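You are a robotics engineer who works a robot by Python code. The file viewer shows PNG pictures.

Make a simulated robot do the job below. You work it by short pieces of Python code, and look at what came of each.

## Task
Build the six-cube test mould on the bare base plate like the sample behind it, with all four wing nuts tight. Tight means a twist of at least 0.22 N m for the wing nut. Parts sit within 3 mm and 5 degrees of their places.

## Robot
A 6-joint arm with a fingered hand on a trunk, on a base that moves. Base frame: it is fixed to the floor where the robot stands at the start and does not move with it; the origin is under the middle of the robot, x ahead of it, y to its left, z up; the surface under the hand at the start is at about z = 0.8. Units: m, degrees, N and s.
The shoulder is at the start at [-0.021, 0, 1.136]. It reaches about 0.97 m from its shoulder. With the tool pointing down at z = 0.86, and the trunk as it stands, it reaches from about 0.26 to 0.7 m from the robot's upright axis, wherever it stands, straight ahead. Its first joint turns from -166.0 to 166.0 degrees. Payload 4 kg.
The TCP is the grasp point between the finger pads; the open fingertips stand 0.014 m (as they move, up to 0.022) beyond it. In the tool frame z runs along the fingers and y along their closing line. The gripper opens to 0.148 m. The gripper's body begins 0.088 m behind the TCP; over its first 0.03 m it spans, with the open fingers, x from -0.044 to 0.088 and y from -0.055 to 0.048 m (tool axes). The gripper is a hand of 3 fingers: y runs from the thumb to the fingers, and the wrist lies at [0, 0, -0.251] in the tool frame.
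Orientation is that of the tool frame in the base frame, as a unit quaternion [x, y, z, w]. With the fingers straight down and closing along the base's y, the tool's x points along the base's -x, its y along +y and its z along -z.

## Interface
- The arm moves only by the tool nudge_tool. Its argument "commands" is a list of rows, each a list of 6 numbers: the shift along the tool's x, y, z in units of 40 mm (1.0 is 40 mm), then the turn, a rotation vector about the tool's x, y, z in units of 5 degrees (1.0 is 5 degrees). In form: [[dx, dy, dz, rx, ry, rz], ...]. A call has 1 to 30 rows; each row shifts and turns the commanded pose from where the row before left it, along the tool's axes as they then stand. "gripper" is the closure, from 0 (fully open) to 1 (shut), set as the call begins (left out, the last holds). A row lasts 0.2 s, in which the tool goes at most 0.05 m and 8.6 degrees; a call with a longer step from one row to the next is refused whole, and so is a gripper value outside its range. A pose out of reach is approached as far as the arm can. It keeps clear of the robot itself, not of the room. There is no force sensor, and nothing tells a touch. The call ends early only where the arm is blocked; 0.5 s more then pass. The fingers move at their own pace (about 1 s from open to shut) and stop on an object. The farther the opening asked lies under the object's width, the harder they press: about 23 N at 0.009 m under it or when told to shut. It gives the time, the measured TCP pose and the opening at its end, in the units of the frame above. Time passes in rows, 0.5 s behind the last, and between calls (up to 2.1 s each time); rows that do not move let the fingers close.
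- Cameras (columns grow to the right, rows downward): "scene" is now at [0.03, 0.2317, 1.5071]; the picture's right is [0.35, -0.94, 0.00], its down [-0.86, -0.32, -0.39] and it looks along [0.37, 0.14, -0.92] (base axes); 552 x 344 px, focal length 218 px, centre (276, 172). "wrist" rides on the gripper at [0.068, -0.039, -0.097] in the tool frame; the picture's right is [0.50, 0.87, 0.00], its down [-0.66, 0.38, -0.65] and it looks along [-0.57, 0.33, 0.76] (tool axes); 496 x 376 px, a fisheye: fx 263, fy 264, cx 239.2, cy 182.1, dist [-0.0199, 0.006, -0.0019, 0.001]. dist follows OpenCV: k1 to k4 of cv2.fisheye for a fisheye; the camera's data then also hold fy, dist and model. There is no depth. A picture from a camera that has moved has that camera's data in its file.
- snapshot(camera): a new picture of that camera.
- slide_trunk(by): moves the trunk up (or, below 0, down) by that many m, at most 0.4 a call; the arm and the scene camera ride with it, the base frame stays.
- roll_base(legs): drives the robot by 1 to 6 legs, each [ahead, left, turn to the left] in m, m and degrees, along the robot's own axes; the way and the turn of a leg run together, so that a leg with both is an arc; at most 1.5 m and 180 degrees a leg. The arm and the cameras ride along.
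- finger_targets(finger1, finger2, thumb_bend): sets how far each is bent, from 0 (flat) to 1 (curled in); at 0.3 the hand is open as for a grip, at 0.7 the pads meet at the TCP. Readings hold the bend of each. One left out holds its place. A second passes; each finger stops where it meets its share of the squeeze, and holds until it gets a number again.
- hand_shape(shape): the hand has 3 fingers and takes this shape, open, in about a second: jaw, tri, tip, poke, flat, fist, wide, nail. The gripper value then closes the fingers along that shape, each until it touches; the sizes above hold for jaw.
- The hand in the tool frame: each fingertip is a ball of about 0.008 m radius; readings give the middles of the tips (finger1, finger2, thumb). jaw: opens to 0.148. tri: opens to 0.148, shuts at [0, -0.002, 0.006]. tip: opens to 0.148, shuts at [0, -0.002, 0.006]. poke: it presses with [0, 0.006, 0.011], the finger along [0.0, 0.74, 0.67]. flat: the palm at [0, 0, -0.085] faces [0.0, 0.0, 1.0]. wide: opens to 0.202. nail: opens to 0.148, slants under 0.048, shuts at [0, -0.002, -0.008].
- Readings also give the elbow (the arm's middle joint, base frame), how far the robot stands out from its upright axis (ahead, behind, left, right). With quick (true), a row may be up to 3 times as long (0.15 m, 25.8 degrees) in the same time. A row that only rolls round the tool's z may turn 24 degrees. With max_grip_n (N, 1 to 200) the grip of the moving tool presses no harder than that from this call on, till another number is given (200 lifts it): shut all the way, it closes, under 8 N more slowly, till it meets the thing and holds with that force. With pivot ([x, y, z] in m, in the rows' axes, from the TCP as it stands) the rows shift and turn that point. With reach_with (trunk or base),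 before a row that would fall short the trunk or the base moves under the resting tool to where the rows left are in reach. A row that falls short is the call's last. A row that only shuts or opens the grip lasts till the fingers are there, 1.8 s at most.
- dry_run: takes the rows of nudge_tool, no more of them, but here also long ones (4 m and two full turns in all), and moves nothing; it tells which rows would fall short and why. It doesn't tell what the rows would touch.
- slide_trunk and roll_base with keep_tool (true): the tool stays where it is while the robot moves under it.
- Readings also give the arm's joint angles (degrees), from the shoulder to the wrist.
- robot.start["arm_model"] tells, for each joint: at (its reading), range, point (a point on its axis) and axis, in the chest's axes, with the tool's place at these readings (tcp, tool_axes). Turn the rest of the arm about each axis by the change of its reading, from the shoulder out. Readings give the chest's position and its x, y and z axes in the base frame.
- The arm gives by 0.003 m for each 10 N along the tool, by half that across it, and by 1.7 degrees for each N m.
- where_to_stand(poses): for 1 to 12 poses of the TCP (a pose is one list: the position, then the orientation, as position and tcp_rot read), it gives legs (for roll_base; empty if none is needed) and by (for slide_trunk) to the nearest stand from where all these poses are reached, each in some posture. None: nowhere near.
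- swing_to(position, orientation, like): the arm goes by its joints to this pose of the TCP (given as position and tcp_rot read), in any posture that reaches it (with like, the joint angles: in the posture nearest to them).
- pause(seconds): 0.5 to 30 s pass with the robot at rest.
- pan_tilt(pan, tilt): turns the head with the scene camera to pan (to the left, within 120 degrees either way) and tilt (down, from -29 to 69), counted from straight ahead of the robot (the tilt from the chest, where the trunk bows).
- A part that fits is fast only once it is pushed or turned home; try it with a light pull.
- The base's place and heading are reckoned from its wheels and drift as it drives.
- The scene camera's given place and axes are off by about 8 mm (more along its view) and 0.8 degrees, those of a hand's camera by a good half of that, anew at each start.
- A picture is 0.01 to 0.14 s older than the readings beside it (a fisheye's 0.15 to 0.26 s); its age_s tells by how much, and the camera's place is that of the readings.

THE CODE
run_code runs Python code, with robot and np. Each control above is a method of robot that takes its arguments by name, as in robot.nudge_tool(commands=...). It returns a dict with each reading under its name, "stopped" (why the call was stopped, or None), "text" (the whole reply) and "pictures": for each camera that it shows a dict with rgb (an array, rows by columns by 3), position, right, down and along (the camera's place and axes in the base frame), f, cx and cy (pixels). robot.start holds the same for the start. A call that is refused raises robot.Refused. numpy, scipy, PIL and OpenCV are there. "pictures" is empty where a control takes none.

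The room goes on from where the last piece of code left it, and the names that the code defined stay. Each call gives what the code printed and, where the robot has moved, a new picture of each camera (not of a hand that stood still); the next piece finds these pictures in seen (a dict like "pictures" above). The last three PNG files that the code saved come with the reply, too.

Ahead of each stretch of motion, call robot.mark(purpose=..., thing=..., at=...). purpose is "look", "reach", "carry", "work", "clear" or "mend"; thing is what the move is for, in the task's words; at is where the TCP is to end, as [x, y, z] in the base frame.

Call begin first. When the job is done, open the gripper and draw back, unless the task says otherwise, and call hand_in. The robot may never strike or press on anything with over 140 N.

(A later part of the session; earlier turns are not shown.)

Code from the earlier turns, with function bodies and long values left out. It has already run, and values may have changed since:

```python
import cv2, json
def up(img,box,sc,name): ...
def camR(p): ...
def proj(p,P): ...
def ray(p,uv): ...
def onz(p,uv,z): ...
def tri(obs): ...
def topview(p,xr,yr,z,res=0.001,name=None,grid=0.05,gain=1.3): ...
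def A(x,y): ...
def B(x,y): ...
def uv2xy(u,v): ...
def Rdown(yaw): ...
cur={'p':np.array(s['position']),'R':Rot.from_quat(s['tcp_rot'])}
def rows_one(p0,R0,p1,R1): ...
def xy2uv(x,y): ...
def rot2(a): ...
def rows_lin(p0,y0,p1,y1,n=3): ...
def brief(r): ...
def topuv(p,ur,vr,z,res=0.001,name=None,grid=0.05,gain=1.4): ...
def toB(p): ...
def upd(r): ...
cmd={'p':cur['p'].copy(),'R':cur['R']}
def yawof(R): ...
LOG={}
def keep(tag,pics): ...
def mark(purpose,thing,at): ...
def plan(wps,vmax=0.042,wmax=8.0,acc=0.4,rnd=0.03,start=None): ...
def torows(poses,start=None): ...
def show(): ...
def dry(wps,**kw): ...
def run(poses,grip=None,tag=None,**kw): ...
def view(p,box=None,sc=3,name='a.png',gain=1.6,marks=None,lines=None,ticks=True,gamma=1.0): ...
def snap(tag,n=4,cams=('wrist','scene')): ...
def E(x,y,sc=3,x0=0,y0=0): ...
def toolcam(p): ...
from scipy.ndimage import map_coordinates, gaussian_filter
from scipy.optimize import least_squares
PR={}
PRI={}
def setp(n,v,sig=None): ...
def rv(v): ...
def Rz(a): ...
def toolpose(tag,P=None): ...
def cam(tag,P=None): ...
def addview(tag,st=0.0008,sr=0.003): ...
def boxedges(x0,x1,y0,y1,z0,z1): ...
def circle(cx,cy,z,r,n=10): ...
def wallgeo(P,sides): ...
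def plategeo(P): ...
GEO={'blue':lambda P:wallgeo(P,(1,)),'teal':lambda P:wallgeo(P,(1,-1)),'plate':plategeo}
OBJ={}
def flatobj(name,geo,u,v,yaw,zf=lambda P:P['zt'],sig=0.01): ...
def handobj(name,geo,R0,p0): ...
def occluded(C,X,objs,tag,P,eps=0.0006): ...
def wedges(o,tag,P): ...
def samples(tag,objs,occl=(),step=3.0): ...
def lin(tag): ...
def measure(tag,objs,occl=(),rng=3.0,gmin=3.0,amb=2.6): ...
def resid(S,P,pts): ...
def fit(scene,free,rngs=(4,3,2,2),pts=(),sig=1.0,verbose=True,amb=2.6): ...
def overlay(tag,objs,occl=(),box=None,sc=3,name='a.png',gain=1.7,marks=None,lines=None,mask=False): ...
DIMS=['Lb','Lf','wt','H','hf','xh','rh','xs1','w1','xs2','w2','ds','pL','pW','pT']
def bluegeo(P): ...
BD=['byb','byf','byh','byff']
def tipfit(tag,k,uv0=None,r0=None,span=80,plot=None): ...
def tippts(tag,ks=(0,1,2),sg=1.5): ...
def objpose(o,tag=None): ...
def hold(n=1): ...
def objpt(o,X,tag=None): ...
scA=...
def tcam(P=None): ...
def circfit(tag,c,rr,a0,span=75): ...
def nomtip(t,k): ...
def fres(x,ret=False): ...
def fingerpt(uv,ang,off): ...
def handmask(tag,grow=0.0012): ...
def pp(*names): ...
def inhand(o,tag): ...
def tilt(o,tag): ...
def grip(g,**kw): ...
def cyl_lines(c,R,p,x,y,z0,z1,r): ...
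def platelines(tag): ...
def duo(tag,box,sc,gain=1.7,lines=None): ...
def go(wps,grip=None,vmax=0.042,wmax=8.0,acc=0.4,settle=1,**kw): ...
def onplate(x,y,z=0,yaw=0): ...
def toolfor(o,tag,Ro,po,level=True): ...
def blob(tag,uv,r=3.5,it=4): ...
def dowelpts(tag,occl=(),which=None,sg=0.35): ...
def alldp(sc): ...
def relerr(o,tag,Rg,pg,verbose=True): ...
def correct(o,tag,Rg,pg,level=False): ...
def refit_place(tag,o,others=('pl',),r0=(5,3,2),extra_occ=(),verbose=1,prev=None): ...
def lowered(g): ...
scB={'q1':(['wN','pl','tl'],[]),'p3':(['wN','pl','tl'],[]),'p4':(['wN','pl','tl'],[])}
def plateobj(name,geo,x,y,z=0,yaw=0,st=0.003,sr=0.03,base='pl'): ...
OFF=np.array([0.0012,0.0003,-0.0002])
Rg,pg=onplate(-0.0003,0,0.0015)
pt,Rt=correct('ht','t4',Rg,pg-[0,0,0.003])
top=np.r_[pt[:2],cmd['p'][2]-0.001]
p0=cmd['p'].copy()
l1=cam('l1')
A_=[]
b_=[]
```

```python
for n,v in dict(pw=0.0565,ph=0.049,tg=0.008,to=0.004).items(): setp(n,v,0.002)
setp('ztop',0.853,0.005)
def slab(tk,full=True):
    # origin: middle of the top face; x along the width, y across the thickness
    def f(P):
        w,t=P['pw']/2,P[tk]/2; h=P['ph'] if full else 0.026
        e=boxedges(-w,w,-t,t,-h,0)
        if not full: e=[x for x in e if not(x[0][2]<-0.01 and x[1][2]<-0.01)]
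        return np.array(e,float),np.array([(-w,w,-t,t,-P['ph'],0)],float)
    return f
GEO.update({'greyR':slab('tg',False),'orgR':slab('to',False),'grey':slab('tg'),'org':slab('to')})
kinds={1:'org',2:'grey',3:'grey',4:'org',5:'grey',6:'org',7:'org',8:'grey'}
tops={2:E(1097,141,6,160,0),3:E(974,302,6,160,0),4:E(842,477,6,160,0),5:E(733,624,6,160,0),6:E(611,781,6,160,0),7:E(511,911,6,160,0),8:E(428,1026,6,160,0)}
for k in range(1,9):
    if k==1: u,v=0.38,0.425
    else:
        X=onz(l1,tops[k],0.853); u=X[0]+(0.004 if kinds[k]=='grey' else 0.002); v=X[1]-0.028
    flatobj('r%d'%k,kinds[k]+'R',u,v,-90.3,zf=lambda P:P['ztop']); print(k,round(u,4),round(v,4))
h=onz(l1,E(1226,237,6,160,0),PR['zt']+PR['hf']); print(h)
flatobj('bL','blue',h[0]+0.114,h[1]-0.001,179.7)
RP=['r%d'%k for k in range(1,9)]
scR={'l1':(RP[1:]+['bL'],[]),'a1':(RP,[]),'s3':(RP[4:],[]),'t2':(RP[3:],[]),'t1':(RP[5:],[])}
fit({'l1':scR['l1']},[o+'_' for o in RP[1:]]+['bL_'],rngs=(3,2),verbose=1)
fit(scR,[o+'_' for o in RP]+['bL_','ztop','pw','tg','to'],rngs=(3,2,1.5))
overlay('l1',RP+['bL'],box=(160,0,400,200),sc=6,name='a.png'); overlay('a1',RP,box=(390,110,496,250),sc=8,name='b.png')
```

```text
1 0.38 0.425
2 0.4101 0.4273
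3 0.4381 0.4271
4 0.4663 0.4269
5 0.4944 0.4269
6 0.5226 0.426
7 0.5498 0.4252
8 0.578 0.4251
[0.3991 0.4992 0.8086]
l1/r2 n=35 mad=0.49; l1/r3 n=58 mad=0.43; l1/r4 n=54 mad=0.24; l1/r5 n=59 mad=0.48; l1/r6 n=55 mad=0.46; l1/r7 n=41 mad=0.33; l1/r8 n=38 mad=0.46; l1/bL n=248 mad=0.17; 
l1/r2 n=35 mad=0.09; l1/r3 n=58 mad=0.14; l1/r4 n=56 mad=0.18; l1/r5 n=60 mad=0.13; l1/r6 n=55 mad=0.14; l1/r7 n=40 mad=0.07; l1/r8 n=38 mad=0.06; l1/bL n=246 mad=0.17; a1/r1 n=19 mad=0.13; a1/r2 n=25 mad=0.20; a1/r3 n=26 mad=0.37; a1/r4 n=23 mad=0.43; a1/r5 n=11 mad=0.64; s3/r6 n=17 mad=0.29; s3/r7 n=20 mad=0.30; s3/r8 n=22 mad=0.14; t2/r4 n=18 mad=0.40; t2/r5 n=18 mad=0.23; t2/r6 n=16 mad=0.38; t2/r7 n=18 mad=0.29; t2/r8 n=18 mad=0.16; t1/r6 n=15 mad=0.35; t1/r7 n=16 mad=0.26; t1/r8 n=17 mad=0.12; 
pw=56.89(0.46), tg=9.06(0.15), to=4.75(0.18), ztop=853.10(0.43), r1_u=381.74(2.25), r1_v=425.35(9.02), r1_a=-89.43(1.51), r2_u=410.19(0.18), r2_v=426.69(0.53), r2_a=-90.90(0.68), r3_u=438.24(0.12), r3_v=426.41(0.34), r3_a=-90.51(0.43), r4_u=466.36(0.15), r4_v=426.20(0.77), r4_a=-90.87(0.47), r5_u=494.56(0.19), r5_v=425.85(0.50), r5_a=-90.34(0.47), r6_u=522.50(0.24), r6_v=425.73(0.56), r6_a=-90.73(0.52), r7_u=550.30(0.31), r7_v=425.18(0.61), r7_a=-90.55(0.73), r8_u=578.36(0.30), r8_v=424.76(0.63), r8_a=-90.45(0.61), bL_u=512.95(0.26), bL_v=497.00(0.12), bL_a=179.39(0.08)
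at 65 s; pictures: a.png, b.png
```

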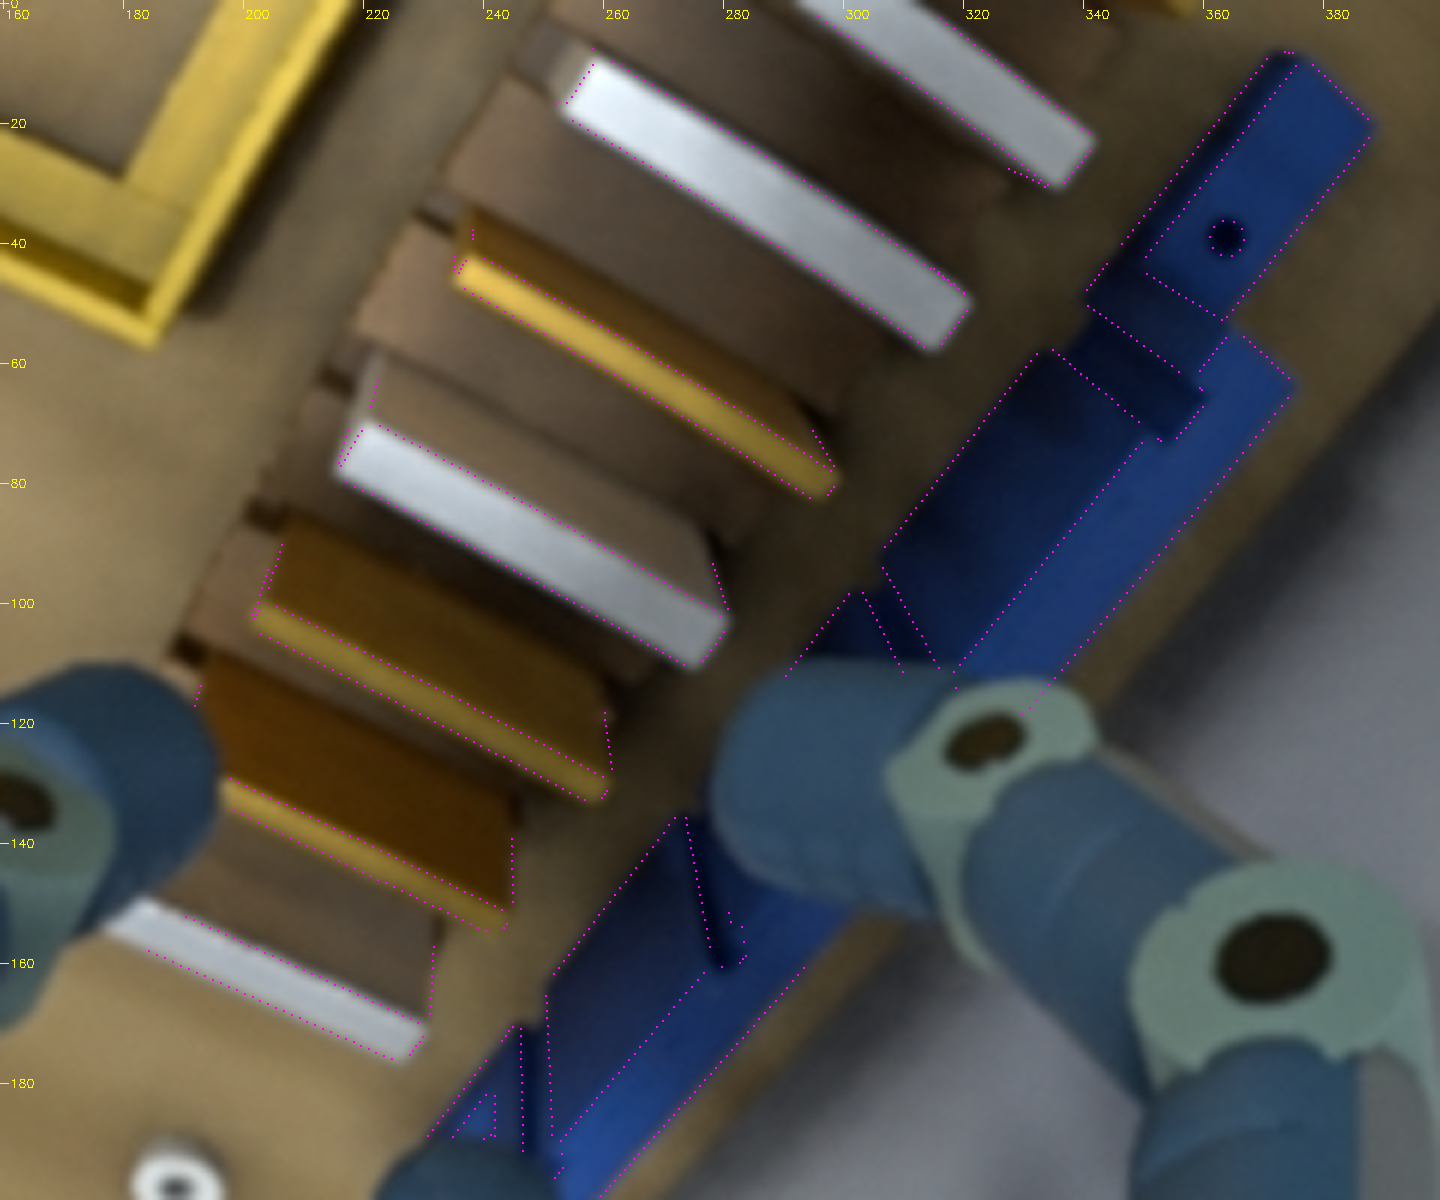

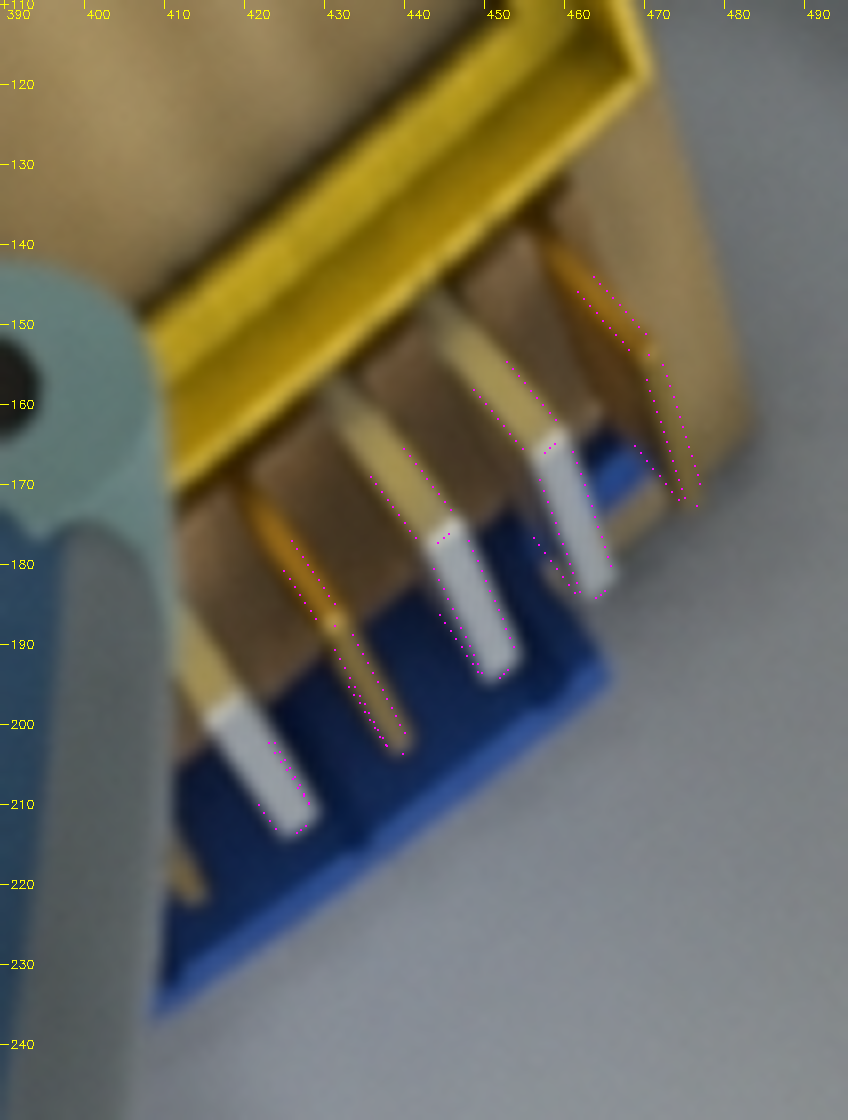

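```python
GAM=2.2
def lin(tag):
    if LOG[tag].get('lin_g')!=GAM:
        x=(LOG[tag]['wrist']['rgb'].astype(np.float32)/255)**GAM
        LOG[tag]['lin']=gaussian_filter(x,(0.5,0.5,0)); LOG[tag]['lin_g']=GAM
    return LOG[tag]['lin']
def measure(tag,objs,occl=(),rng=3.0,gmin=2.5,amb=2.6):
    S=samples(tag,objs,occl); img=lin(tag)
    alluv=np.concatenate([s_['uv'] for s_ in S]); alln=np.concatenate([s_['n'] for s_ in S])
    ds=np.arange(-rng-2,rng+2.01,0.25)
    for s_ in S:
        uv,n=s_['uv'],s_['n']
        if len(uv)==0: s_['m']=uv; s_['w']=np.zeros(0); continue
        tg=np.stack([n[:,1],-n[:,0]],1); prof=0
        for k in(-1,0,1):
            pts=uv[:,None]+ds[None,:,None]*n[:,None]+k*0.8*tg[:,None]
            prof=prof+np.stack([map_coordinates(img[...,ch],[pts[...,1],pts[...,0]],order=3,mode='nearest',prefilter=False) for ch in range(3)],-1)/3
        pg_=np.clip(prof,1e-6,None)**(1/GAM)*255
        g=np.linalg.norm(pg_[:,4:]-pg_[:,:-4],axis=2); gl=np.linalg.norm(prof[:,4:]-prof[:,:-4],axis=2); dd=ds[2:-2]
        pk=(g[:,1:-1]>=g[:,:-2])&(g[:,1:-1]>g[:,2:])&(np.abs(dd[1:-1])<=rng+0.5); sc=np.where(pk,g[:,1:-1]*np.exp(-0.5*(dd[1:-1]/(rng*0.7))**2),0)
        j=sc.argmax(1)+1; r_=np.arange(len(j)); gg=g[r_,j]
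        for it in range(4):   # climb to the peak in linear light
            j=np.clip(j,1,len(dd)-2); j=j+(gl[r_,j+1]>gl[r_,j]).astype(int)-((gl[r_,j-1]>gl[r_,j])&~(gl[r_,j+1]>gl[r_,j])).astype(int)
        j=np.clip(j,1,len(dd)-2); g0,g1,g2=gl[r_,j-1],gl[r_,j],gl[r_,j+1]
        off=dd[j]+0.25*np.clip(0.5*(g0-g2)/(g0-2*g1+g2-1e-12),-1,1)
        w=np.clip(gg/12,0,1)*(gg>gmin)*(sc.max(1)>0)*(g1>=g0)*(g1>=g2)
        D=alluv[None]-uv[:,None]; dn=np.abs((D*n[:,None]).sum(2)); dt=np.abs((D*tg[:,None]).sum(2))
        par=np.abs(n@alln.T)>0.8
        w=w*np.where(((dn>0.6)&(dn<amb)&(dt<2)&par).any(1),0.15,1)
        s_['m']=uv+off[:,None]*n; s_['w']=w
    for s_ in S:
        k=s_['w']>0
        for f in('i','t','uv','n','m','w'): s_[f]=s_[f][k]
    return [s_ for s_ in S if len(s_['w'])]
PRsave=dict(PR)
fit(scR,[o+'_' for o in RP]+['bL_','ztop','pw','tg','to'],rngs=(2,1.5),verbose=1); pp('ztop','pw','tg','to')
sc_=dict(scA); sc_.update(scB); sc_.update({'t1':(['wN','pl','tl2'],[]),'t3':(['wN','pl'],['ht']),'t5':(['wN','wM','pl'],[]),'l1':(['wN','wM','pl','bL'],[])})
OBJ['hb1']=('blue',OBJ['hb1'][1])
fit(sc_,['wN_','wM_','bL_','tl2_','bR_','bR2_','bR4_','bR6_','tl_','pl_','zt','he_','dx','dy','dh']+[t+'_' for t in sc_]+DIMS+BD,rngs=(2,1.5),pts=[x for x in alldp(sc_)],verbose=1)
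pp('wN_','wM_','he_','zt','tl_','tl2_','pl_','dx','dy','dh',*DIMS,*BD)
```

```text
l1/r2 n=35 mad=0.08; l1/r3 n=57 mad=0.15; l1/r4 n=52 mad=0.15; l1/r5 n=59 mad=0.12; l1/r6 n=54 mad=0.13; l1/r7 n=41 mad=0.10; l1/r8 n=38 mad=0.09; l1/bL n=246 mad=0.34; a1/r1 n=21 mad=0.25; a1/r2 n=25 mad=0.16; a1/r3 n=26 mad=0.29; a1/r4 n=22 mad=0.40; a1/r5 n=11 mad=0.33; s3/r6 n=17 mad=0.36; s3/r7 n=20 mad=0.36; s3/r8 n=22 mad=0.09; t2/r4 n=18 mad=0.30; t2/r5 n=17 mad=0.29; t2/r6 n=15 mad=0.18; t2/r7 n=17 mad=0.33; t2/r8 n=19 mad=0.06; t1/r6 n=14 mad=0.28; t1/r7 n=15 mad=0.20; t1/r8 n=18 mad=0.09; 
pw=56.61, tg=8.32, to=4.16, ztop=853.02
a1/bR n=109 mad=0.09; a1/tl n=144 mad=0.19; a1/pl n=176 mad=0.29; a2/bR n=251 mad=0.20; a2/tl n=301 mad=0.15; a2/pl n=78 mad=0.12; s3/pl n=119 mad=0.50; g1a/bR2 n=360 mad=0.27; g1a/tl n=353 mad=0.21; g1a/pl n=45 mad=0.09; g1c/bR4 n=370 mad=0.18; g1c/tl n=296 mad=0.15; g1c/pl n=107 mad=0.25; g1d/bR4 n=297 mad=0.19; g1d/tl n=288 mad=0.13; g1d/pl n=126 mad=0.33; c1/bR6 n=263 mad=0.07; c1/tl n=214 mad=0.12; c1/pl n=287 mad=0.33; p1/pl n=194 mad=0.44; p1/tl n=214 mad=0.15; g1e/tl n=302 mad=0.15; g1e/pl n=132 mad=0.23; q1/wN n=296 mad=0.11; q1/pl n=303 mad=0.09; q1/tl n=260 mad=0.09; p3/wN n=244 mad=0.17; p3/pl n=214 mad=0.31; p3/tl n=253 mad=0.16; p4/wN n=245 mad=0.17; p4/pl n=210 mad=0.29; p4/tl n=252 mad=0.14; t1/wN n=163 mad=0.15; t1/pl n=125 mad=0.14; t1/tl2 n=439 mad=0.19; t3/wN n=182 mad=0.16; t3/pl n=120 mad=0.18; t5/wN n=237 mad=0.17; t5/wM n=386 mad=0.23; t5/pl n=76 mad=0.18; l1/wN n=143 mad=0.08; l1/wM n=170 mad=0.22; l1/pl n=132 mad=0.19; l1/bL n=249 mad=0.12; pts [ 0.1  0.6 -0.1  0.   0.   0.1 -0.1 -0.3  0.2  0.3 -0.1 -0.   0.1 -0.   0.1  0.1  0.1 -0.3  0.  -0.1  0.1 -0.2  0.   0.5 -0.5 -0.7 -0.  -0.3  0.3
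  0.2 -0.2  0.3 -0.1 -0.1 -0.2 -0.6  0.3  0.4 -0.1 -0.   0.   0.1  0.3 -0.   0.2 -0.1  0.   0.   0.1  0.1  0.   0.1 -0.2  0.5 -0.2  0.  -0.  -0.4
  0.3  0.1  0.1 -0.1  0.2 -0.2 -0.1 -0.2  0.   0.1  0.1 -0.3  0.3  0.3 -0.  -0.1  0.   0.   0.3 -0.2  0.2 -0.  -1.5  0.7 -0.1  0.1 -0.   0.1]
he_tx=5.25, he_ty=-1.02, he_tz=-8.60, he_rx=-0.64, he_ry=-0.16, he_rz=-0.30, zt=796.80, Lb=99.84, Lf=148.14, wt=15.90, H=50.06, hf=11.90, xh=113.97, rh=3.57, xs1=27.49, w1=6.25, xs2=84.42, w2=10.22, ds=4.05, pL=154.60, pW=84.48, pT=9.65, tl_u=518.10, tl_v=-41.13, tl_a=-1.49, pl_u=632.67, pl_v=164.66, pl_a=-91.16, byb=5.82, byf=9.76, byh=-0.79, byff=7.96, dy=66.92, dx=114.06, dh=10.34, wN_tx=-0.55, wN_rx=-0.08, wN_ty=0.33, wN_ry=-0.05, wN_tz=0.40, wN_rz=0.10, tl2_u=518.06, tl2_v=-41.57, tl2_a=-1.47, wM_tx=0.48, wM_rx=-0.39, wM_ty=0.28, wM_ry=-0.20, wM_tz=-1.66, wM_rz=-0.02
at 65 s; pictures: none, as the robot has not moved
```

```python
fit(scR,[o+'_' for o in RP]+['ztop','pw','tg','to'],rngs=(2,1.5),verbose=0); pp('ztop','pw','tg','to','r8_','r7_')
for n,v in dict(tg=0.0081,to=0.0041).items(): setp(n,v,0.0002)
plateobj('wM','teal',0,0.0001,0.0001); 
def rackgrasp(k,psi,depth=0.0065,face=0.0018):
    R,p=objpose('r%d'%k); t=PR['tg' if kinds[k]=='grey' else 'to']
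    yw=np.degrees(PR['r%d_a'%k]); yw=psi+((yw-psi+90)%180-90); Rt=Rdown(yw)
    return p-Rt.apply([0,face-t/2,0])+[0,0,0.006-depth],Rt
for k in range(1,9): PR['r%d_a'%k]=np.radians(-90.6)
g,Rt=rackgrasp(8,90); print(g,yawof(Rt)); print(dry([(g+[0,0,0.04],Rt),(g,Rt)]))
mark('reach','grey end plate',g)
go([(g-OFF+[0,0,0.05],Rdown(80)),(g-OFF+[0,0,0.02],Rt)],grip=0.81,max_grip_n=10,settle=2)
snap('e1'); addview('e1',0.002,0.004)
fit({'e1':(RP[1:],[])},['e1_'],rngs=(5,3,2))
print(cur['r']['fingertips'],toolpose('e1')[1]-cmd['p'])
overlay('e1',RP+['bL'],name='a.png')
```

```text
pw=56.60, tg=8.31, to=4.13, ztop=852.47, r7_u=549.65, r7_v=425.37, r7_a=-90.53, r8_u=577.75, r8_v=424.71, r8_a=-90.40
[0.5755 0.4247 0.852 ] 89.4
every row is in reach
fingertips at the last pose, as now bent (base frame): [[0.467, 0.502, 0.848], [0.455, 0.559, 0.848], [0.509, 0.54, 0.848]]
t=68.3 stop=None p=[0.5746 0.4251 0.8731] yaw=89.07 err_mm=[0.3 0.7 0.9] err_deg=[ 0.02  0.16 -0.33] open=0.0279 bend=[0.62, 0.62, 0.62] j=[-14.0, 31.9, 0.0, 111.9, -2.9, 29.5, -143.4]
e1/r2 n=39 mad=0.17; e1/r3 n=30 mad=0.20; e1/r4 n=9 mad=0.77; e1/r5 n=19 mad=0.14; e1/r6 n=28 mad=0.27; e1/r7 n=32 mad=0.12; e1/r8 n=78 mad=0.16; 
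e1_tx=3.02(0.15), e1_ty=-0.71(0.27), e1_tz=-0.41(0.46), e1_rx=-0.03(0.20), e1_ry=0.10(0.15), e1_rz=-0.04(0.12)
[[0.0198, 0.0112, 0.0065], [-0.0192, 0.0109, 0.0056], [-0.0003, -0.0217, 0.0059]] [ 0.0029  0.0008 -0.0002]
at 68 s; pictures: scene, wrist, a.png
```

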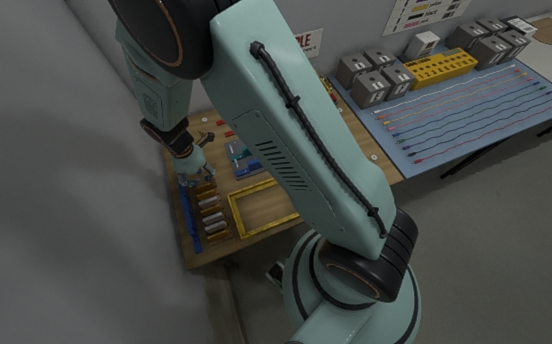

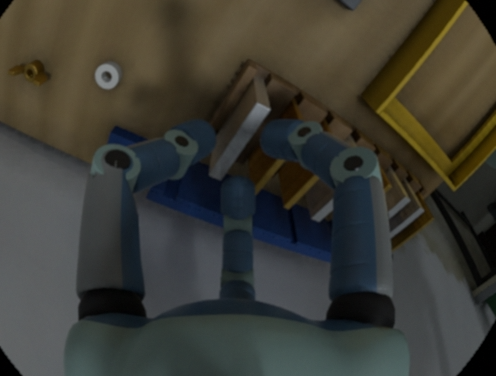

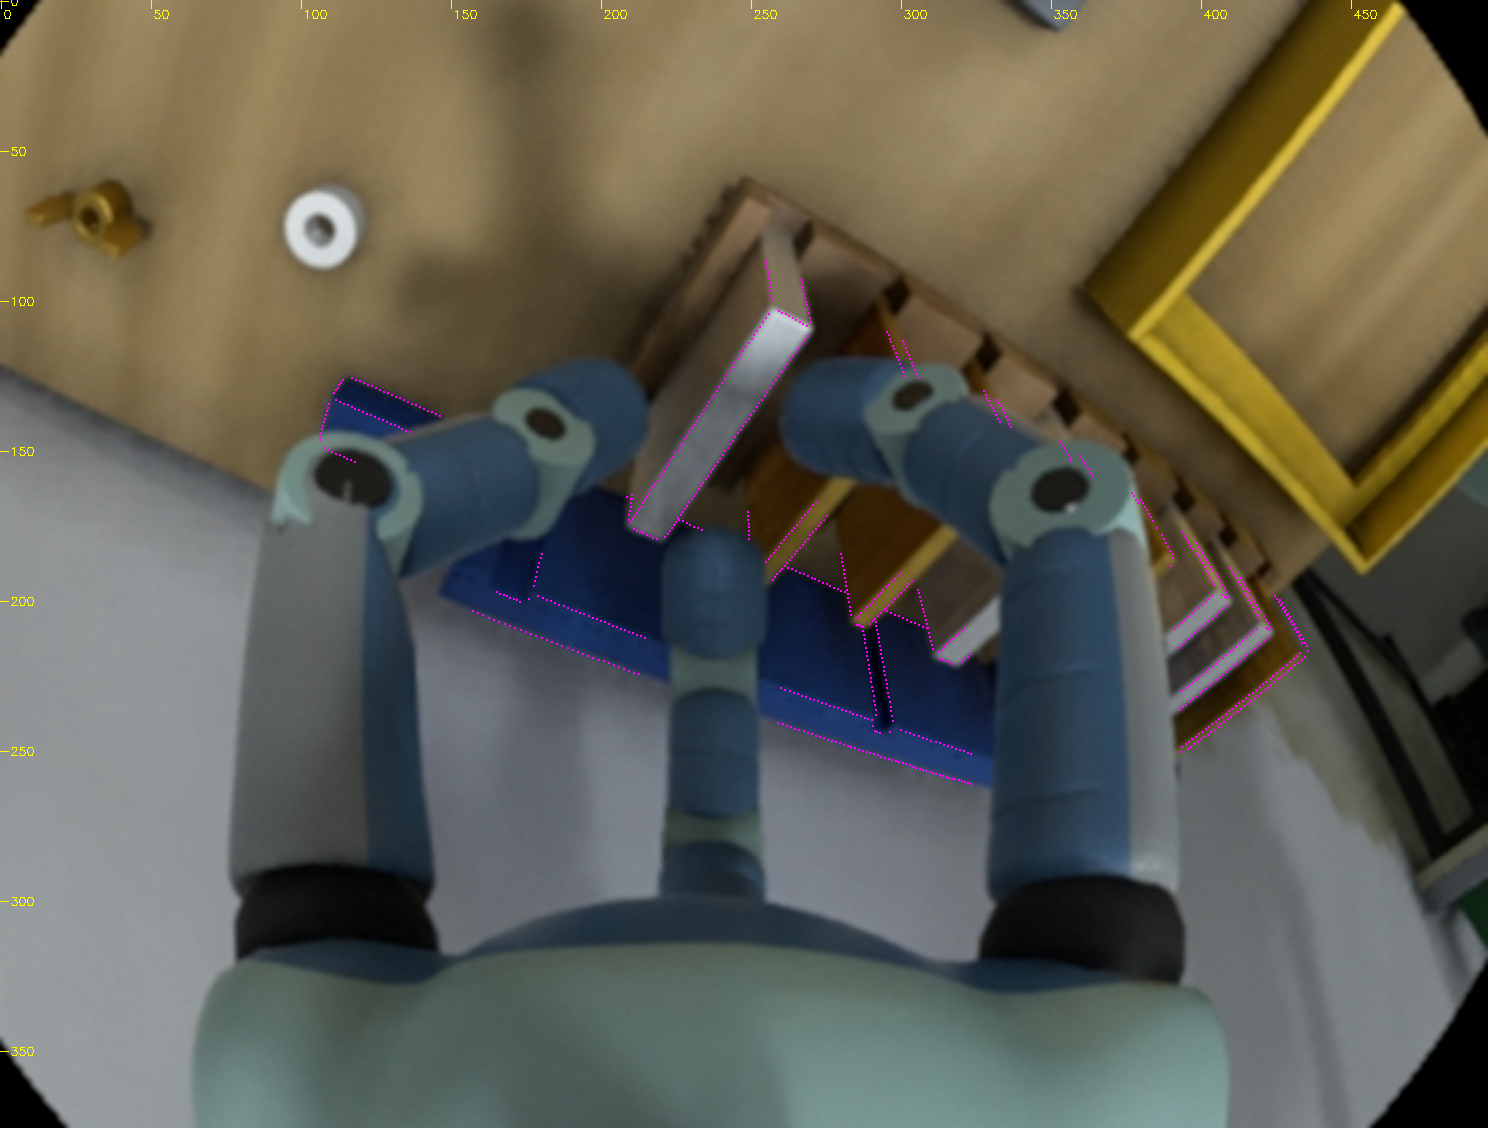

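```python
free_tags=['a1','a2','g1a','g1c','g1d','c1','g1e','p1','q1','t1','t3','l1','e1']
D=np.array([[*(LOG[t]['p0']-LOG[t]['cp']),*(LOG[t]['p']-LOG[t]['cp'])] for t in free_tags])*1000; print(D.mean(0),D.std(0))
OFF=(D.mean(0)[:3]+D.mean(0)[3:])/2000; print(OFF)
def viewprior(t,st=0.0006,sr=0.003):
    toolpose(t); L=LOG[t]; m=0.55*(L['cp']+OFF)+0.2*L['p']+0.25*L['p0']-L['p0']
    for k,x in zip('xyz',m): PRI[t+'_t'+k]=(x,st); PRI[t+'_r'+k]=(0,sr)
    return m
for t in free_tags: viewprior(t)
sc_.update({'l1':(['wN','wM','pl','bL']+RP[1:],[]),'e1':(['bL']+RP[1:],[])})
for k in 'xy': PRI['he_t'+k]=({'x':0.0035,'y':-0.0006}[k],0.001)
fit(sc_,[o+'_' for o in RP[1:]]+['ztop','pw','wN_','wM_','bL_','tl2_','bR_','bR2_','bR4_','bR6_','tl_','pl_','zt','he_']+[t+'_' for t in sc_],rngs=(2,),pts=[x for x in alldp(sc_)],verbose=0)
pp('he_','zt','pl_','ztop','pw','r8_','bL_')
for t in free_tags: print(t,((toolpose(t)[1]-LOG[t]['cp']-OFF)*1000).round(1),end='; ')
```

```text
[ 1.1821  0.2461  0.1092  0.8394 -0.5945  0.4611] [0.6657 1.0223 1.0916 0.76   0.9349 0.9405]
[ 0.001  -0.0002  0.0003]
he_tx=5.57, he_ty=-1.62, he_tz=-8.59, he_rx=-0.63, he_ry=-0.10, he_rz=-0.34, zt=797.12, pl_u=631.72, pl_v=164.16, pl_a=-91.09, pw=56.53, ztop=852.98, r8_u=576.13, r8_v=423.97, r8_a=-90.43, bL_u=511.39, bL_v=495.39, bL_a=179.61
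a1 [-0.2  0.2 -1.4]; a2 [ 1.1 -0.8 -0.2]; g1a [0.4 0.3 0.4]; g1c [-0.7  0.  -0. ]; g1d [-0.3  0.  -0.1]; c1 [-1.  -0.8  0.4]; g1e [-0.6  0.4  0.1]; p1 [-0.1 -0.3  0.6]; q1 [ 0.6  1.4 -0. ]; t1 [ 0.9 -1.5 -1.8]; t3 [0.5 0.7 0.7]; l1 [0.4 0.3 0.8]; e1 [-0.3  0.7  0. ];
at 68 s; pictures: none, as the robot has not moved
```

```python
def circfit(tag,c,rr,a0,span=70):
    img=lin(tag); c=np.array(c,float)
    for rng in(3,2,1.5):
        pts=[]
        for a in np.radians(a0+np.arange(-span,span+1,6)):
            n=np.array([np.cos(a),np.sin(a)]); ds=np.arange(-rng-.5,rng+.51,0.25); P=c+(rr+ds)[:,None]*n
            pr=np.stack([map_coordinates(img[...,ch],[P[:,1],P[:,0]],order=1) for ch in range(3)],-1)
            g=np.linalg.norm(pr[4:]-pr[:-4],axis=1); j=g.argmax()
            if g[j]>0.006: pts.append(P[j+2])
        pts=np.array(pts); sol=least_squares(lambda x:np.linalg.norm(pts-x[:2],axis=1)-x[2],[*c,rr],loss='soft_l1',f_scale=0.3); c=sol.x[:2]; rr=sol.x[2]
    return c,rr,pts
GT={'st':0.082,'s3':0.082,'a2':0.036,'g1a':0.036,'q1':0.036,'t1':0.036,'g1c':0.0407,'l1':0.033,'e1':0.022}
obs=[]
for t,k,c,rr,a0 in[('st',2,(95,91.5),17,-50),('st',0,(381,92.5),17,-130),('s3',2,(95,91.5),17,-50),('s3',0,(381,92.5),17,-130),('s3',1,(237,248),13,-90),
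   ('a2',0,(304.5,128.6),20,-170),('a2',2,(171.4,127),19,-30),('g1a',2,(171.4,127),19,-30),('q1',1,(237.5,207.5),16,-90),('q1',0,(304.5,128.6),20,-170),
   ('g1c',0,(313,125),20,-170),('g1c',2,(165,124),19,-30),('l1',0,(299,130),20,-170),('l1',2,(177,129),19,-30),('l1',1,(237.5,205),16,-90),('e1',0,(280,139),20,-170),('e1',2,(196,138),19,-40)]:
    c,rr,pts=circfit(t,c,rr,a0); obs.append((t,k,c,rr,pts))
def fres(x,ret=False,sxy=0.0003):
    P=dict(PR); P['he_tx'],P['he_ty'],P['he_tz']=x[:3]; q=tcam(P); out=[]
    for t,k,c,rr,pts in obs:
        rt=GT[t]; a=np.radians([30,150,-90][k]); e=np.array([np.cos(a),np.sin(a),0]); tip=e*rt+[0,0,0.006]
        ang=np.interp(rt,[0.008,0.04,0.082],[-43,-32,15] if k<2 else [-28,-20,15]); dd=e*np.sin(np.radians(ang))+np.array([0,0,np.cos(np.radians(ang))])
        C=tip-x[3]*dd; v=C-q['position']; d=ray(q,pts); dist=np.linalg.norm(np.cross(d,v),axis=1)
        out.append((dist-x[4])*1000/np.sqrt(len(pts)))
    if ret: return out
    return np.r_[np.concatenate(out)/0.3,(x[0]-0.00557)/sxy,(x[1]+0.00162)/sxy]
for sxy in(0.01,0.00005):
    sol=least_squares(fres,[0.0045,-0.001,-0.008,0.001,0.009],kwargs=dict(sxy=sxy)); print(sol.x*1000,sol.cost)
    print([ (o[0],o[1],round(float(r_.sum()/np.sqrt(len(r_))),2)) for o,r_ in zip(obs,fres(sol.x,True))])
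for tz in(-0.0086,-0.012):
    P=dict(PR); P['he_tz']=tz; tc=tcam(P); CT=tc['position']
    print(tz,'knuckle f1 open/068/shut',fingerpt(E(1203,476),30,0.011),fingerpt(E(1156,477),30,0.011),fingerpt(E(952,522),30,0.011),'distal',fingerpt(E(1168,313),30,0.009),fingerpt(E(1016,359),30,0.009),fingerpt(E(814,434),30,0.009))
```

```text
[ 3.0949 -0.2895 -9.1665  2.6367  9.898 ] 17.267374638651773
[('st', 2, -0.08), ('st', 0, -0.47), ('s3', 2, -0.07), ('s3', 0, -0.16), ('s3', 1, -0.16), ('a2', 0, 0.11), ('a2', 2, 0.0), ('g1a', 2, 0.09), ('q1', 1, 0.19), ('q1', 0, 0.74), ('g1c', 0, -0.22), ('g1c', 2, 0.26), ('l1', 0, -0.02), ('l1', 2, 0.04), ('l1', 1, 0.42), ('e1', 0, -0.3), ('e1', 2, -0.37)]
[  5.4361  -1.5681 -13.17     3.2838   9.7731] 95.97108517471693
[('st', 2, 0.07), ('st', 0, -0.44), ('s3', 2, 0.18), ('s3', 0, -0.02), ('s3', 1, -0.83), ('a2', 0, 0.05), ('a2', 2, 0.17), ('g1a', 2, 0.25), ('q1', 1, 0.26), ('q1', 0, 0.38), ('g1c', 0, -0.78), ('g1c', 2, 0.32), ('l1', 0, -0.01), ('l1', 2, 0.25), ('l1', 1, 0.56), ('e1', 0, -0.28), ('e1', 2, -0.14)]
-0.0086 knuckle f1 open/068/shut [ 0.066  -0.0475] [ 0.0613 -0.0448] [ 0.0382 -0.0388] distal [ 0.0778 -0.0147] [ 0.0548 -0.0105] [ 0.0229 -0.0071]
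-0.012 knuckle f1 open/068/shut [ 0.066  -0.0509] [ 0.0613 -0.0482] [ 0.0382 -0.0422] distal [ 0.0778 -0.0181] [ 0.0548 -0.0139] [ 0.0229 -0.0105]
at 68 s; pictures: none, as the robot has not moved
```

```python
dz=-0.0115-PR['he_tz']; setp('he_tz',-0.0115,0.0002)
for n in('zt','ztop'): setp(n,PR[n]-dz,0.003)
for n in('he_tx','he_ty'): setp(n,PR[n],0.0004)
pp('zt','ztop')
def tipmask_update():
    for t in LOG: LOG[t].pop('mask',None)
def handmask(tag,grow=0.0012):
    if 'mask' in LOG[tag]: return LOG[tag]['mask']
    q=tcam(); CT=q['position']; H,W=376,496; m=np.zeros((H,W),np.uint8)
    for k,tip in enumerate(LOG[tag]['r']['fingertips']):
        tip=np.array(tip); a=np.radians([30,150,-90][k]); e=np.array([np.cos(a),np.sin(a),0]); rt=tip@e; lat=tip-rt*e; lat[2]=0
        xs=[0.006,0.04,0.082]
        K=e*np.interp(rt,xs,[0.039,0.062,0.066])+[0,0,np.interp(rt,xs,[-0.0415,-0.0478,-0.0504])]+lat*0.45
        D=e*np.interp(rt,xs,[0.0225,0.054,0.078] if k<2 else [0.018,0.050,0.078])+[0,0,np.interp(rt,xs,[-0.010,-0.0134,-0.0176] if k<2 else [-0.014,-0.017,-0.0176])]+lat*0.8
        B0=e*0.038+[0,0,-0.087]; T=tip+(D-tip)*0.12
        for A_,B_,r0,r1 in((B0,K,0.009,0.0105),(K,D,0.0108,0.0108),(D,T,0.011,0.010)):
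            for a in np.linspace(0,1,12):
                X=A_+(B_-A_)*a; uv=proj(q,X); rr=(r0+(r1-r0)*a+grow)/np.linalg.norm(X-CT)*263*1.03
                cv2.circle(m,(int(round(uv[0])),int(round(uv[1]))),int(round(rr)),1,-1)
    cv2.fillPoly(m,[np.array([[58,376],[60,315],[150,310],[190,297],[238,293],[290,297],[330,312],[412,322],[414,376]])],1)
    yy,xx=np.mgrid[:H,:W]; m[np.hypot(xx-239.2,yy-182.1)>272]=1
    m[:2]=1;m[-2:]=1;m[:,:2]=1;m[:,-2:]=1
    LOG[tag]['mask']=m; return m
tipmask_update()
fit({'e1':(RP[1:]+['bL'],[])},['e1_'],rngs=(2,),verbose=1)
g,Rt=rackgrasp(8,90); R,p=toolpose('e1'); g=g-(p-cmd['p']); print(g,p-cmd['p'])
mark('reach','grey end plate',g)
go([(np.r_[g[:2],g[2]+0.014],Rt),(g,Rt)],vmax=0.006,acc=0.6,settle=1)
snap('e2'); viewprior('e2') if addview('e2') is None else 0
run(hold(7),grip=1.0); print(cur['r']['fingertips'])
snap('e3'); addview('e3'); viewprior('e3')
for t in('e2','e3'): fit({t:(RP[1:7]+['bL'],['r8'])},[t+'_'],rngs=(3,2),verbose=1); print(inhand('r8',t)[1]*1000)
overlay('e2',RP,name='a.png',box=(140,60,380,260),sc=5); overlay('e3',RP,name='b.png',box=(140,60,380,260),sc=5,mask=True)
```

```text
zt=800.03, ztop=855.89
e1/r2 n=37 mad=0.15; e1/r3 n=28 mad=0.20; e1/r5 n=20 mad=0.12; e1/r6 n=29 mad=0.21; e1/r7 n=33 mad=0.10; e1/r8 n=78 mad=0.15; e1/bL n=161 mad=0.14; 
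[0.5731 0.4235 0.855 ] [0.0007 0.0005 0.0003]
t=69.4 stop=None p=[0.5719 0.4235 0.8539] yaw=89.81 err_mm=[-1.3 -0.  -1.1] err_deg=[0.25 0.05 0.23] open=0.0279 bend=[0.62, 0.62, 0.62] j=[-14.0, 33.8, 0.0, 112.3, -3.2, 27.2, -143.7]
t=71.4 stop=None p=[0.5719 0.4235 0.8538] yaw=89.81 err_mm=[-1.3 -0.  -1.2] err_deg=[0.25 0.05 0.23] open=0.0101 bend=[0.7, 0.71, 0.66] j=[-14.0, 33.8, 0.0, 112.3, -3.2, 27.2, -143.6]
[[0.0072, 0.005, 0.0042], [-0.005, 0.0046, 0.0049], [0.0004, -0.0149, 0.0065]]
e2/r2 n=41 mad=0.19; e2/r3 n=32 mad=0.11; e2/r4 n=5 mad=0.08; e2/r5 n=19 mad=0.25; e2/r6 n=43 mad=0.27; e2/r7 n=31 mad=0.25; e2/bL n=159 mad=0.17; 
[-0.2156 -3.584   1.2194]
e3/r2 n=52 mad=0.16; e3/r3 n=45 mad=0.11; e3/r4 n=35 mad=0.18; e3/r5 n=24 mad=0.15; e3/r6 n=31 mad=0.11; e3/r7 n=23 mad=0.12; e3/bL n=145 mad=0.12; 
[-0.6667 -3.1678 -0.6344]
at 71 s; pictures: scene, wrist, a.png, b.png
```

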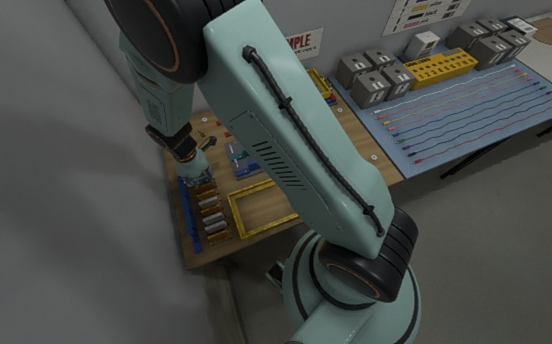

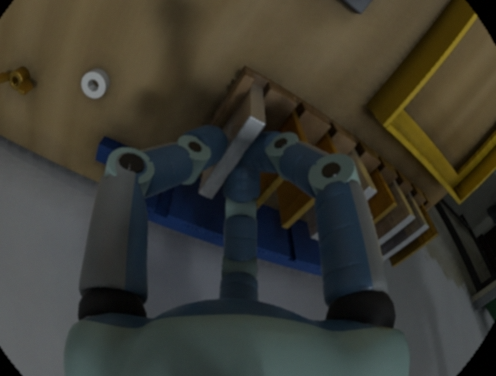

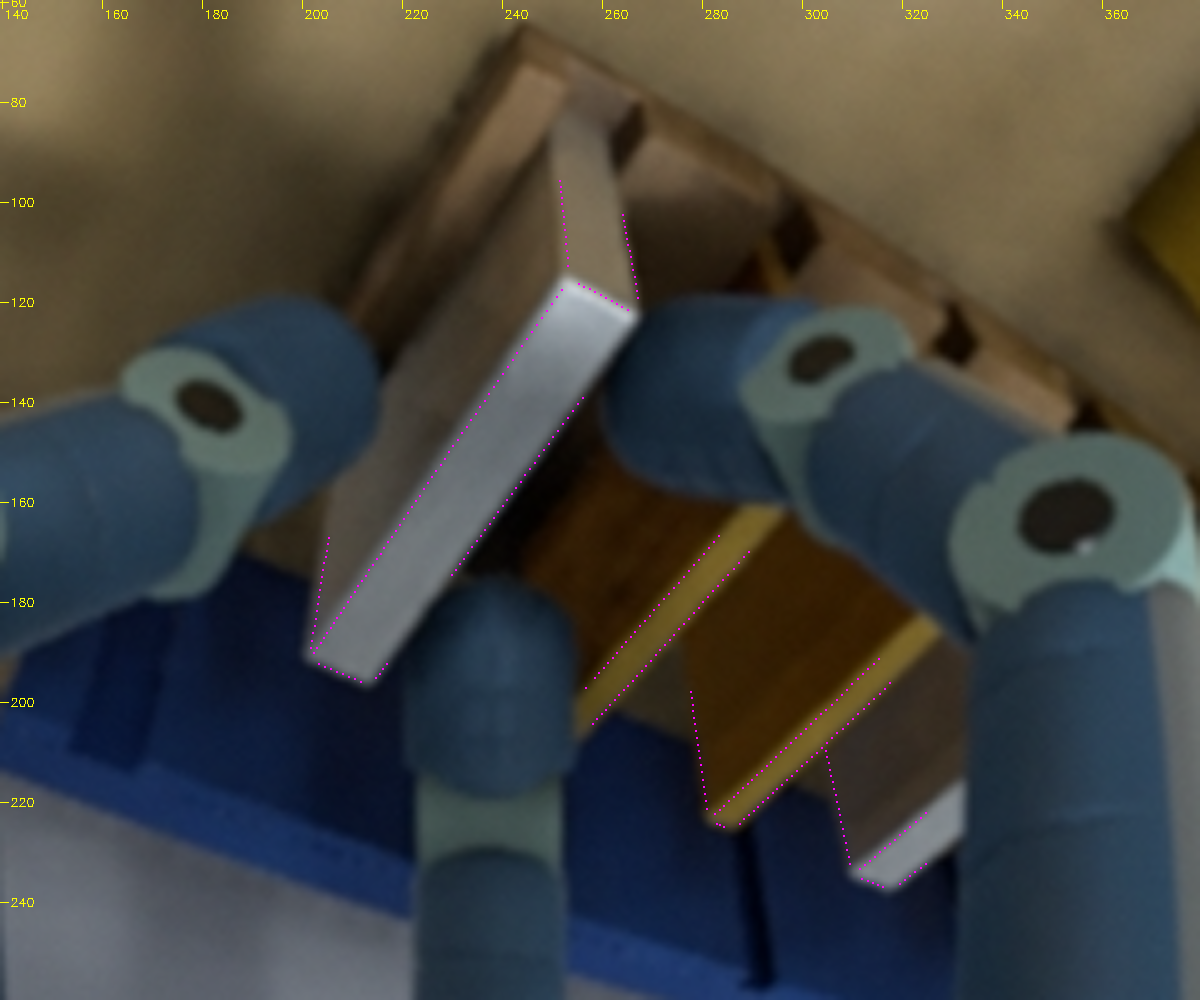

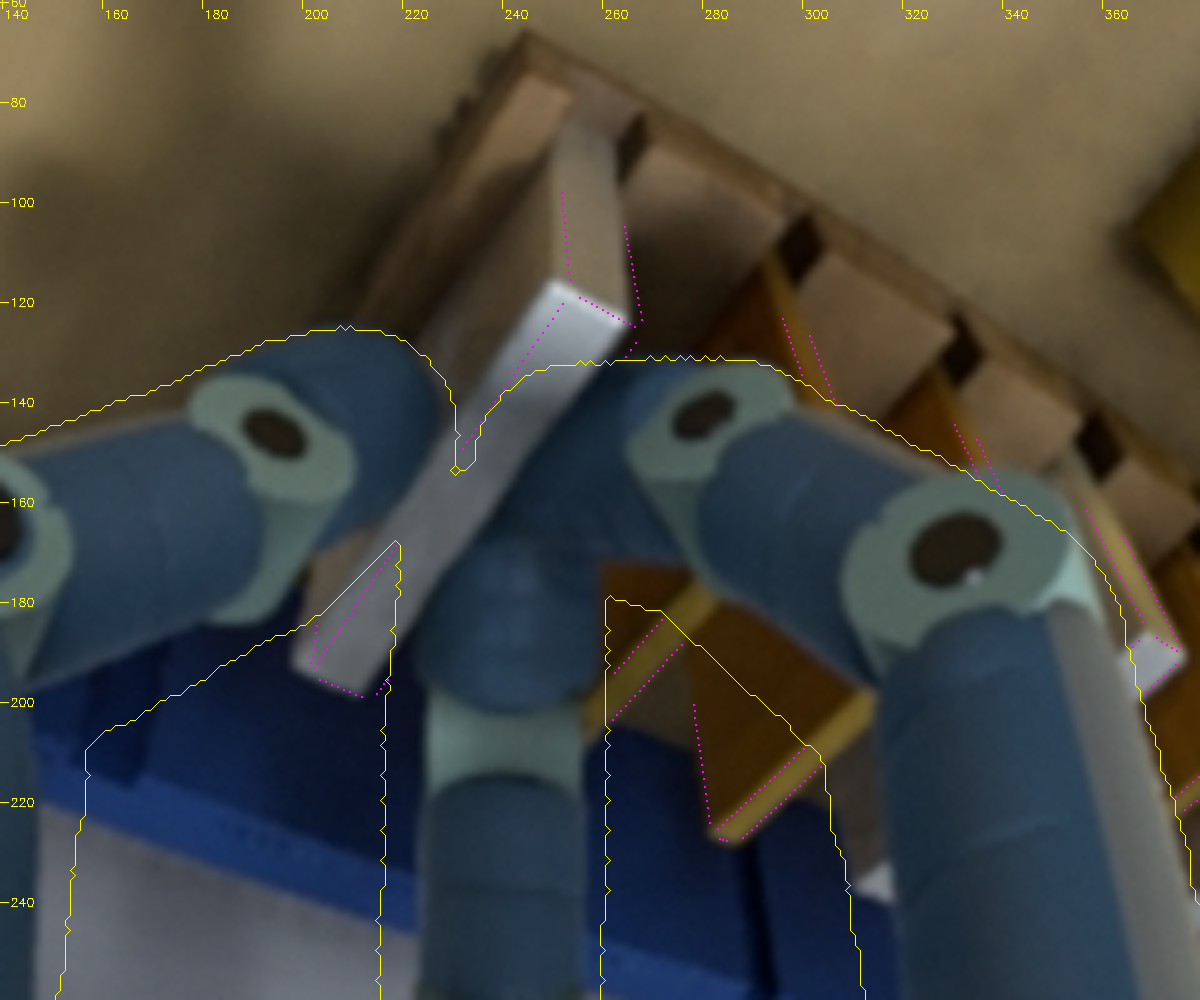

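```python
def fingerballs(tag):
    C=[];Rr=[]
    for k,tip in enumerate(LOG[tag]['r']['fingertips']):
        tip=np.array(tip); a=np.radians([30,150,-90][k]); e=np.array([np.cos(a),np.sin(a),0]); rt=tip@e; lat=tip-rt*e; lat[2]=0
        xs=[0.006,0.04,0.082]
        K=e*np.interp(rt,xs,[0.039,0.062,0.066])+[0,0,np.interp(rt,xs,[-0.0415,-0.0478,-0.0504])]+lat*0.45
        D=e*np.interp(rt,xs,[0.0225,0.054,0.078] if k<2 else [0.018,0.050,0.078])+[0,0,np.interp(rt,xs,[-0.010,-0.0134,-0.0176] if k<2 else [-0.014,-0.017,-0.0176])]+lat*0.8
        B0=e*0.038+[0,0,-0.087]; T=tip+(D-tip)*0.13
        for A_,B_,r0,r1 in((B0,K,0.0098,0.0115),(K,D,0.0118,0.0118),(D,T,0.012,0.0105)):
            for a in np.linspace(0,1,12): C.append(A_+(B_-A_)*a); Rr.append(r0+(r1-r0)*a)
    return np.array(C),np.array(Rr)
BODY=np.zeros((376,496),np.uint8)
cv2.fillPoly(BODY,[np.array([[58,376],[60,315],[150,310],[190,297],[238,293],[290,297],[330,312],[412,322],[414,376]])],1)
yy,xx=np.mgrid[:376,:496]; BODY[np.hypot(xx-239.2,yy-182.1)>274]=1
def handocc(tag,X):
    R,p=toolpose(tag); x=(X-p)@R; c=tcam()['position']; C,Rr=fingerballs(tag)
    d=x-c; L=np.linalg.norm(d,axis=1); d=d/L[:,None]; v=C-c; t=d@v.T; dist2=(v**2).sum(1)[None]-t**2
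    hit=dist2<Rr[None]**2
    return (hit&(t-np.sqrt(np.clip((Rr[None]-0.002)**2-dist2,0,None))<L[:,None]+0.001)).any(1)
def samples(tag,objs,occl=(),step=3.0):
    c=cam(tag); out=[]
    for o in objs:
        e=wedges(o,tag,PR); ii=[];tt=[]; stp=step*(0.55 if OBJ[o][0] in SMALL else 1)
        L=np.linalg.norm(proj(c,e[:,0])-proj(c,e.mean(1)),axis=1)+np.linalg.norm(proj(c,e[:,1])-proj(c,e.mean(1)),axis=1)
        L3=np.linalg.norm(e[:,1]-e[:,0],axis=1)
        for i in range(len(e)):
            if L3[i]<0.0042 and L3[i]>0 and (L[i]<4): n=1; t=np.array([.5])
            else:
                n=int(min(L[i],500)/stp)
                if n<1: continue
                t=(np.arange(n)+.5)/n; mg=min(0.5,1.5/L[i]) if L3[i]>0.0035 else 0; t=mg+t*(1-2*mg)
            ii+=[i]*n; tt+=list(t)
        ii=np.array(ii,int);tt=np.array(tt); X=e[ii,0]+(e[ii,1]-e[ii,0])*tt[:,None]
        uv=proj(c,X); D=e[ii,1]-e[ii,0]; tg=proj(c,X+D/np.linalg.norm(D,axis=1)[:,None]*1e-4)-uv; tg/=np.linalg.norm(tg,axis=1)[:,None]+1e-15
        ok=(uv[:,0]>3)&(uv[:,0]<492)&(uv[:,1]>3)&(uv[:,1]<372)
        ok[ok]&=BODY[uv[ok,1].round().astype(int),uv[ok,0].round().astype(int)]==0
        ok&=~handocc(tag,X)
        ok&=~occluded(c['position'],X,list(objs)+list(occl),tag,PR)
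        out.append(dict(o=o,tag=tag,i=ii[ok],t=tt[ok],uv=uv[ok],n=np.stack([-tg[ok,1],tg[ok,0]],1)))
    return out
SMALL={'grey','org'}
def slotgoal(x,row,dz=0):
    """goal of a plate (origin: middle of its top face) in the slot at x of row -1 (front) or +1 (rear)"""
    w='wN' if row<0 else 'wF'
    Ra,pa=objpose(w); Rb,pb=objpose('wM'); sg=1 if row<0 else -1
    A_=pa+Ra@np.array([sg*x,0.008-PR['ds'],PR['H']]); B_=pb+Rb@np.array([x,row*(0.008-PR['ds']),PR['H']])
    d=(B_-A_)*sg; return Rz(np.arctan2(d[1],d[0])),(A_+B_)/2+[0,0,dz],np.linalg.norm(d)
setp('ph',0.050,0.001)
print(slotgoal(-PR['xs2'],-1))
R0=Rdown(0).as_matrix().T   # plate upright with its x along +u when the tool has yaw 0
handobj('h8','grey',R0,np.array([-0.0005,-0.0045,-0.0005]))
Rg,pg,span=slotgoal(-PR['xs2'],-1)
pt,Rt=toolfor('h8','e3',Rg,pg+[0,0,0.059],level=False); pt=pt-OFF; print(pt,yawof(Rt))
mark('carry','grey end plate',pt-[0,0,0.052])
p0=cmd['p'].copy()
go([(p0+[0,0,0.055],cmd['R']),(p0+[0,-0.015,0.072],Rdown(82)),(pt+[0,0.015,0.008],Rdown(5)),(pt,Rt)],vmax=0.035,acc=0.3,settle=2)
snap('e4'); addview('e4'); viewprior('e4'); print(cur['r']['fingertips'])
overlay('e4',['h8','wN','wM','pl'],name='a.png')
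```

```text
(array([[ 0.9997,  0.0263,  0.    ],
       [-0.0263,  0.9997,  0.    ],
       [ 0.    ,  0.    ,  1.    ]]), array([0.6008, 0.2496, 0.8598]), np.float64(0.05810376926329007))
[0.5994 0.2543 0.918 ] -1.5075884467879772
t=75.2 stop=None p=[0.5991 0.2546 0.9181] yaw=-1.36 err_mm=[-0.3  0.3  0.1] err_deg=[-0.13 -0.1   0.15] open=0.0105 bend=[0.7, 0.71, 0.66] j=[7.5, 21.8, 0.0, 120.5, 1.2, 30.8, -77.7]
[[0.0076, 0.0041, 0.0041], [-0.0049, 0.0043, 0.0046], [-0.0004, -0.0161, 0.006]]
at 75 s; pictures: scene, wrist, a.png
```

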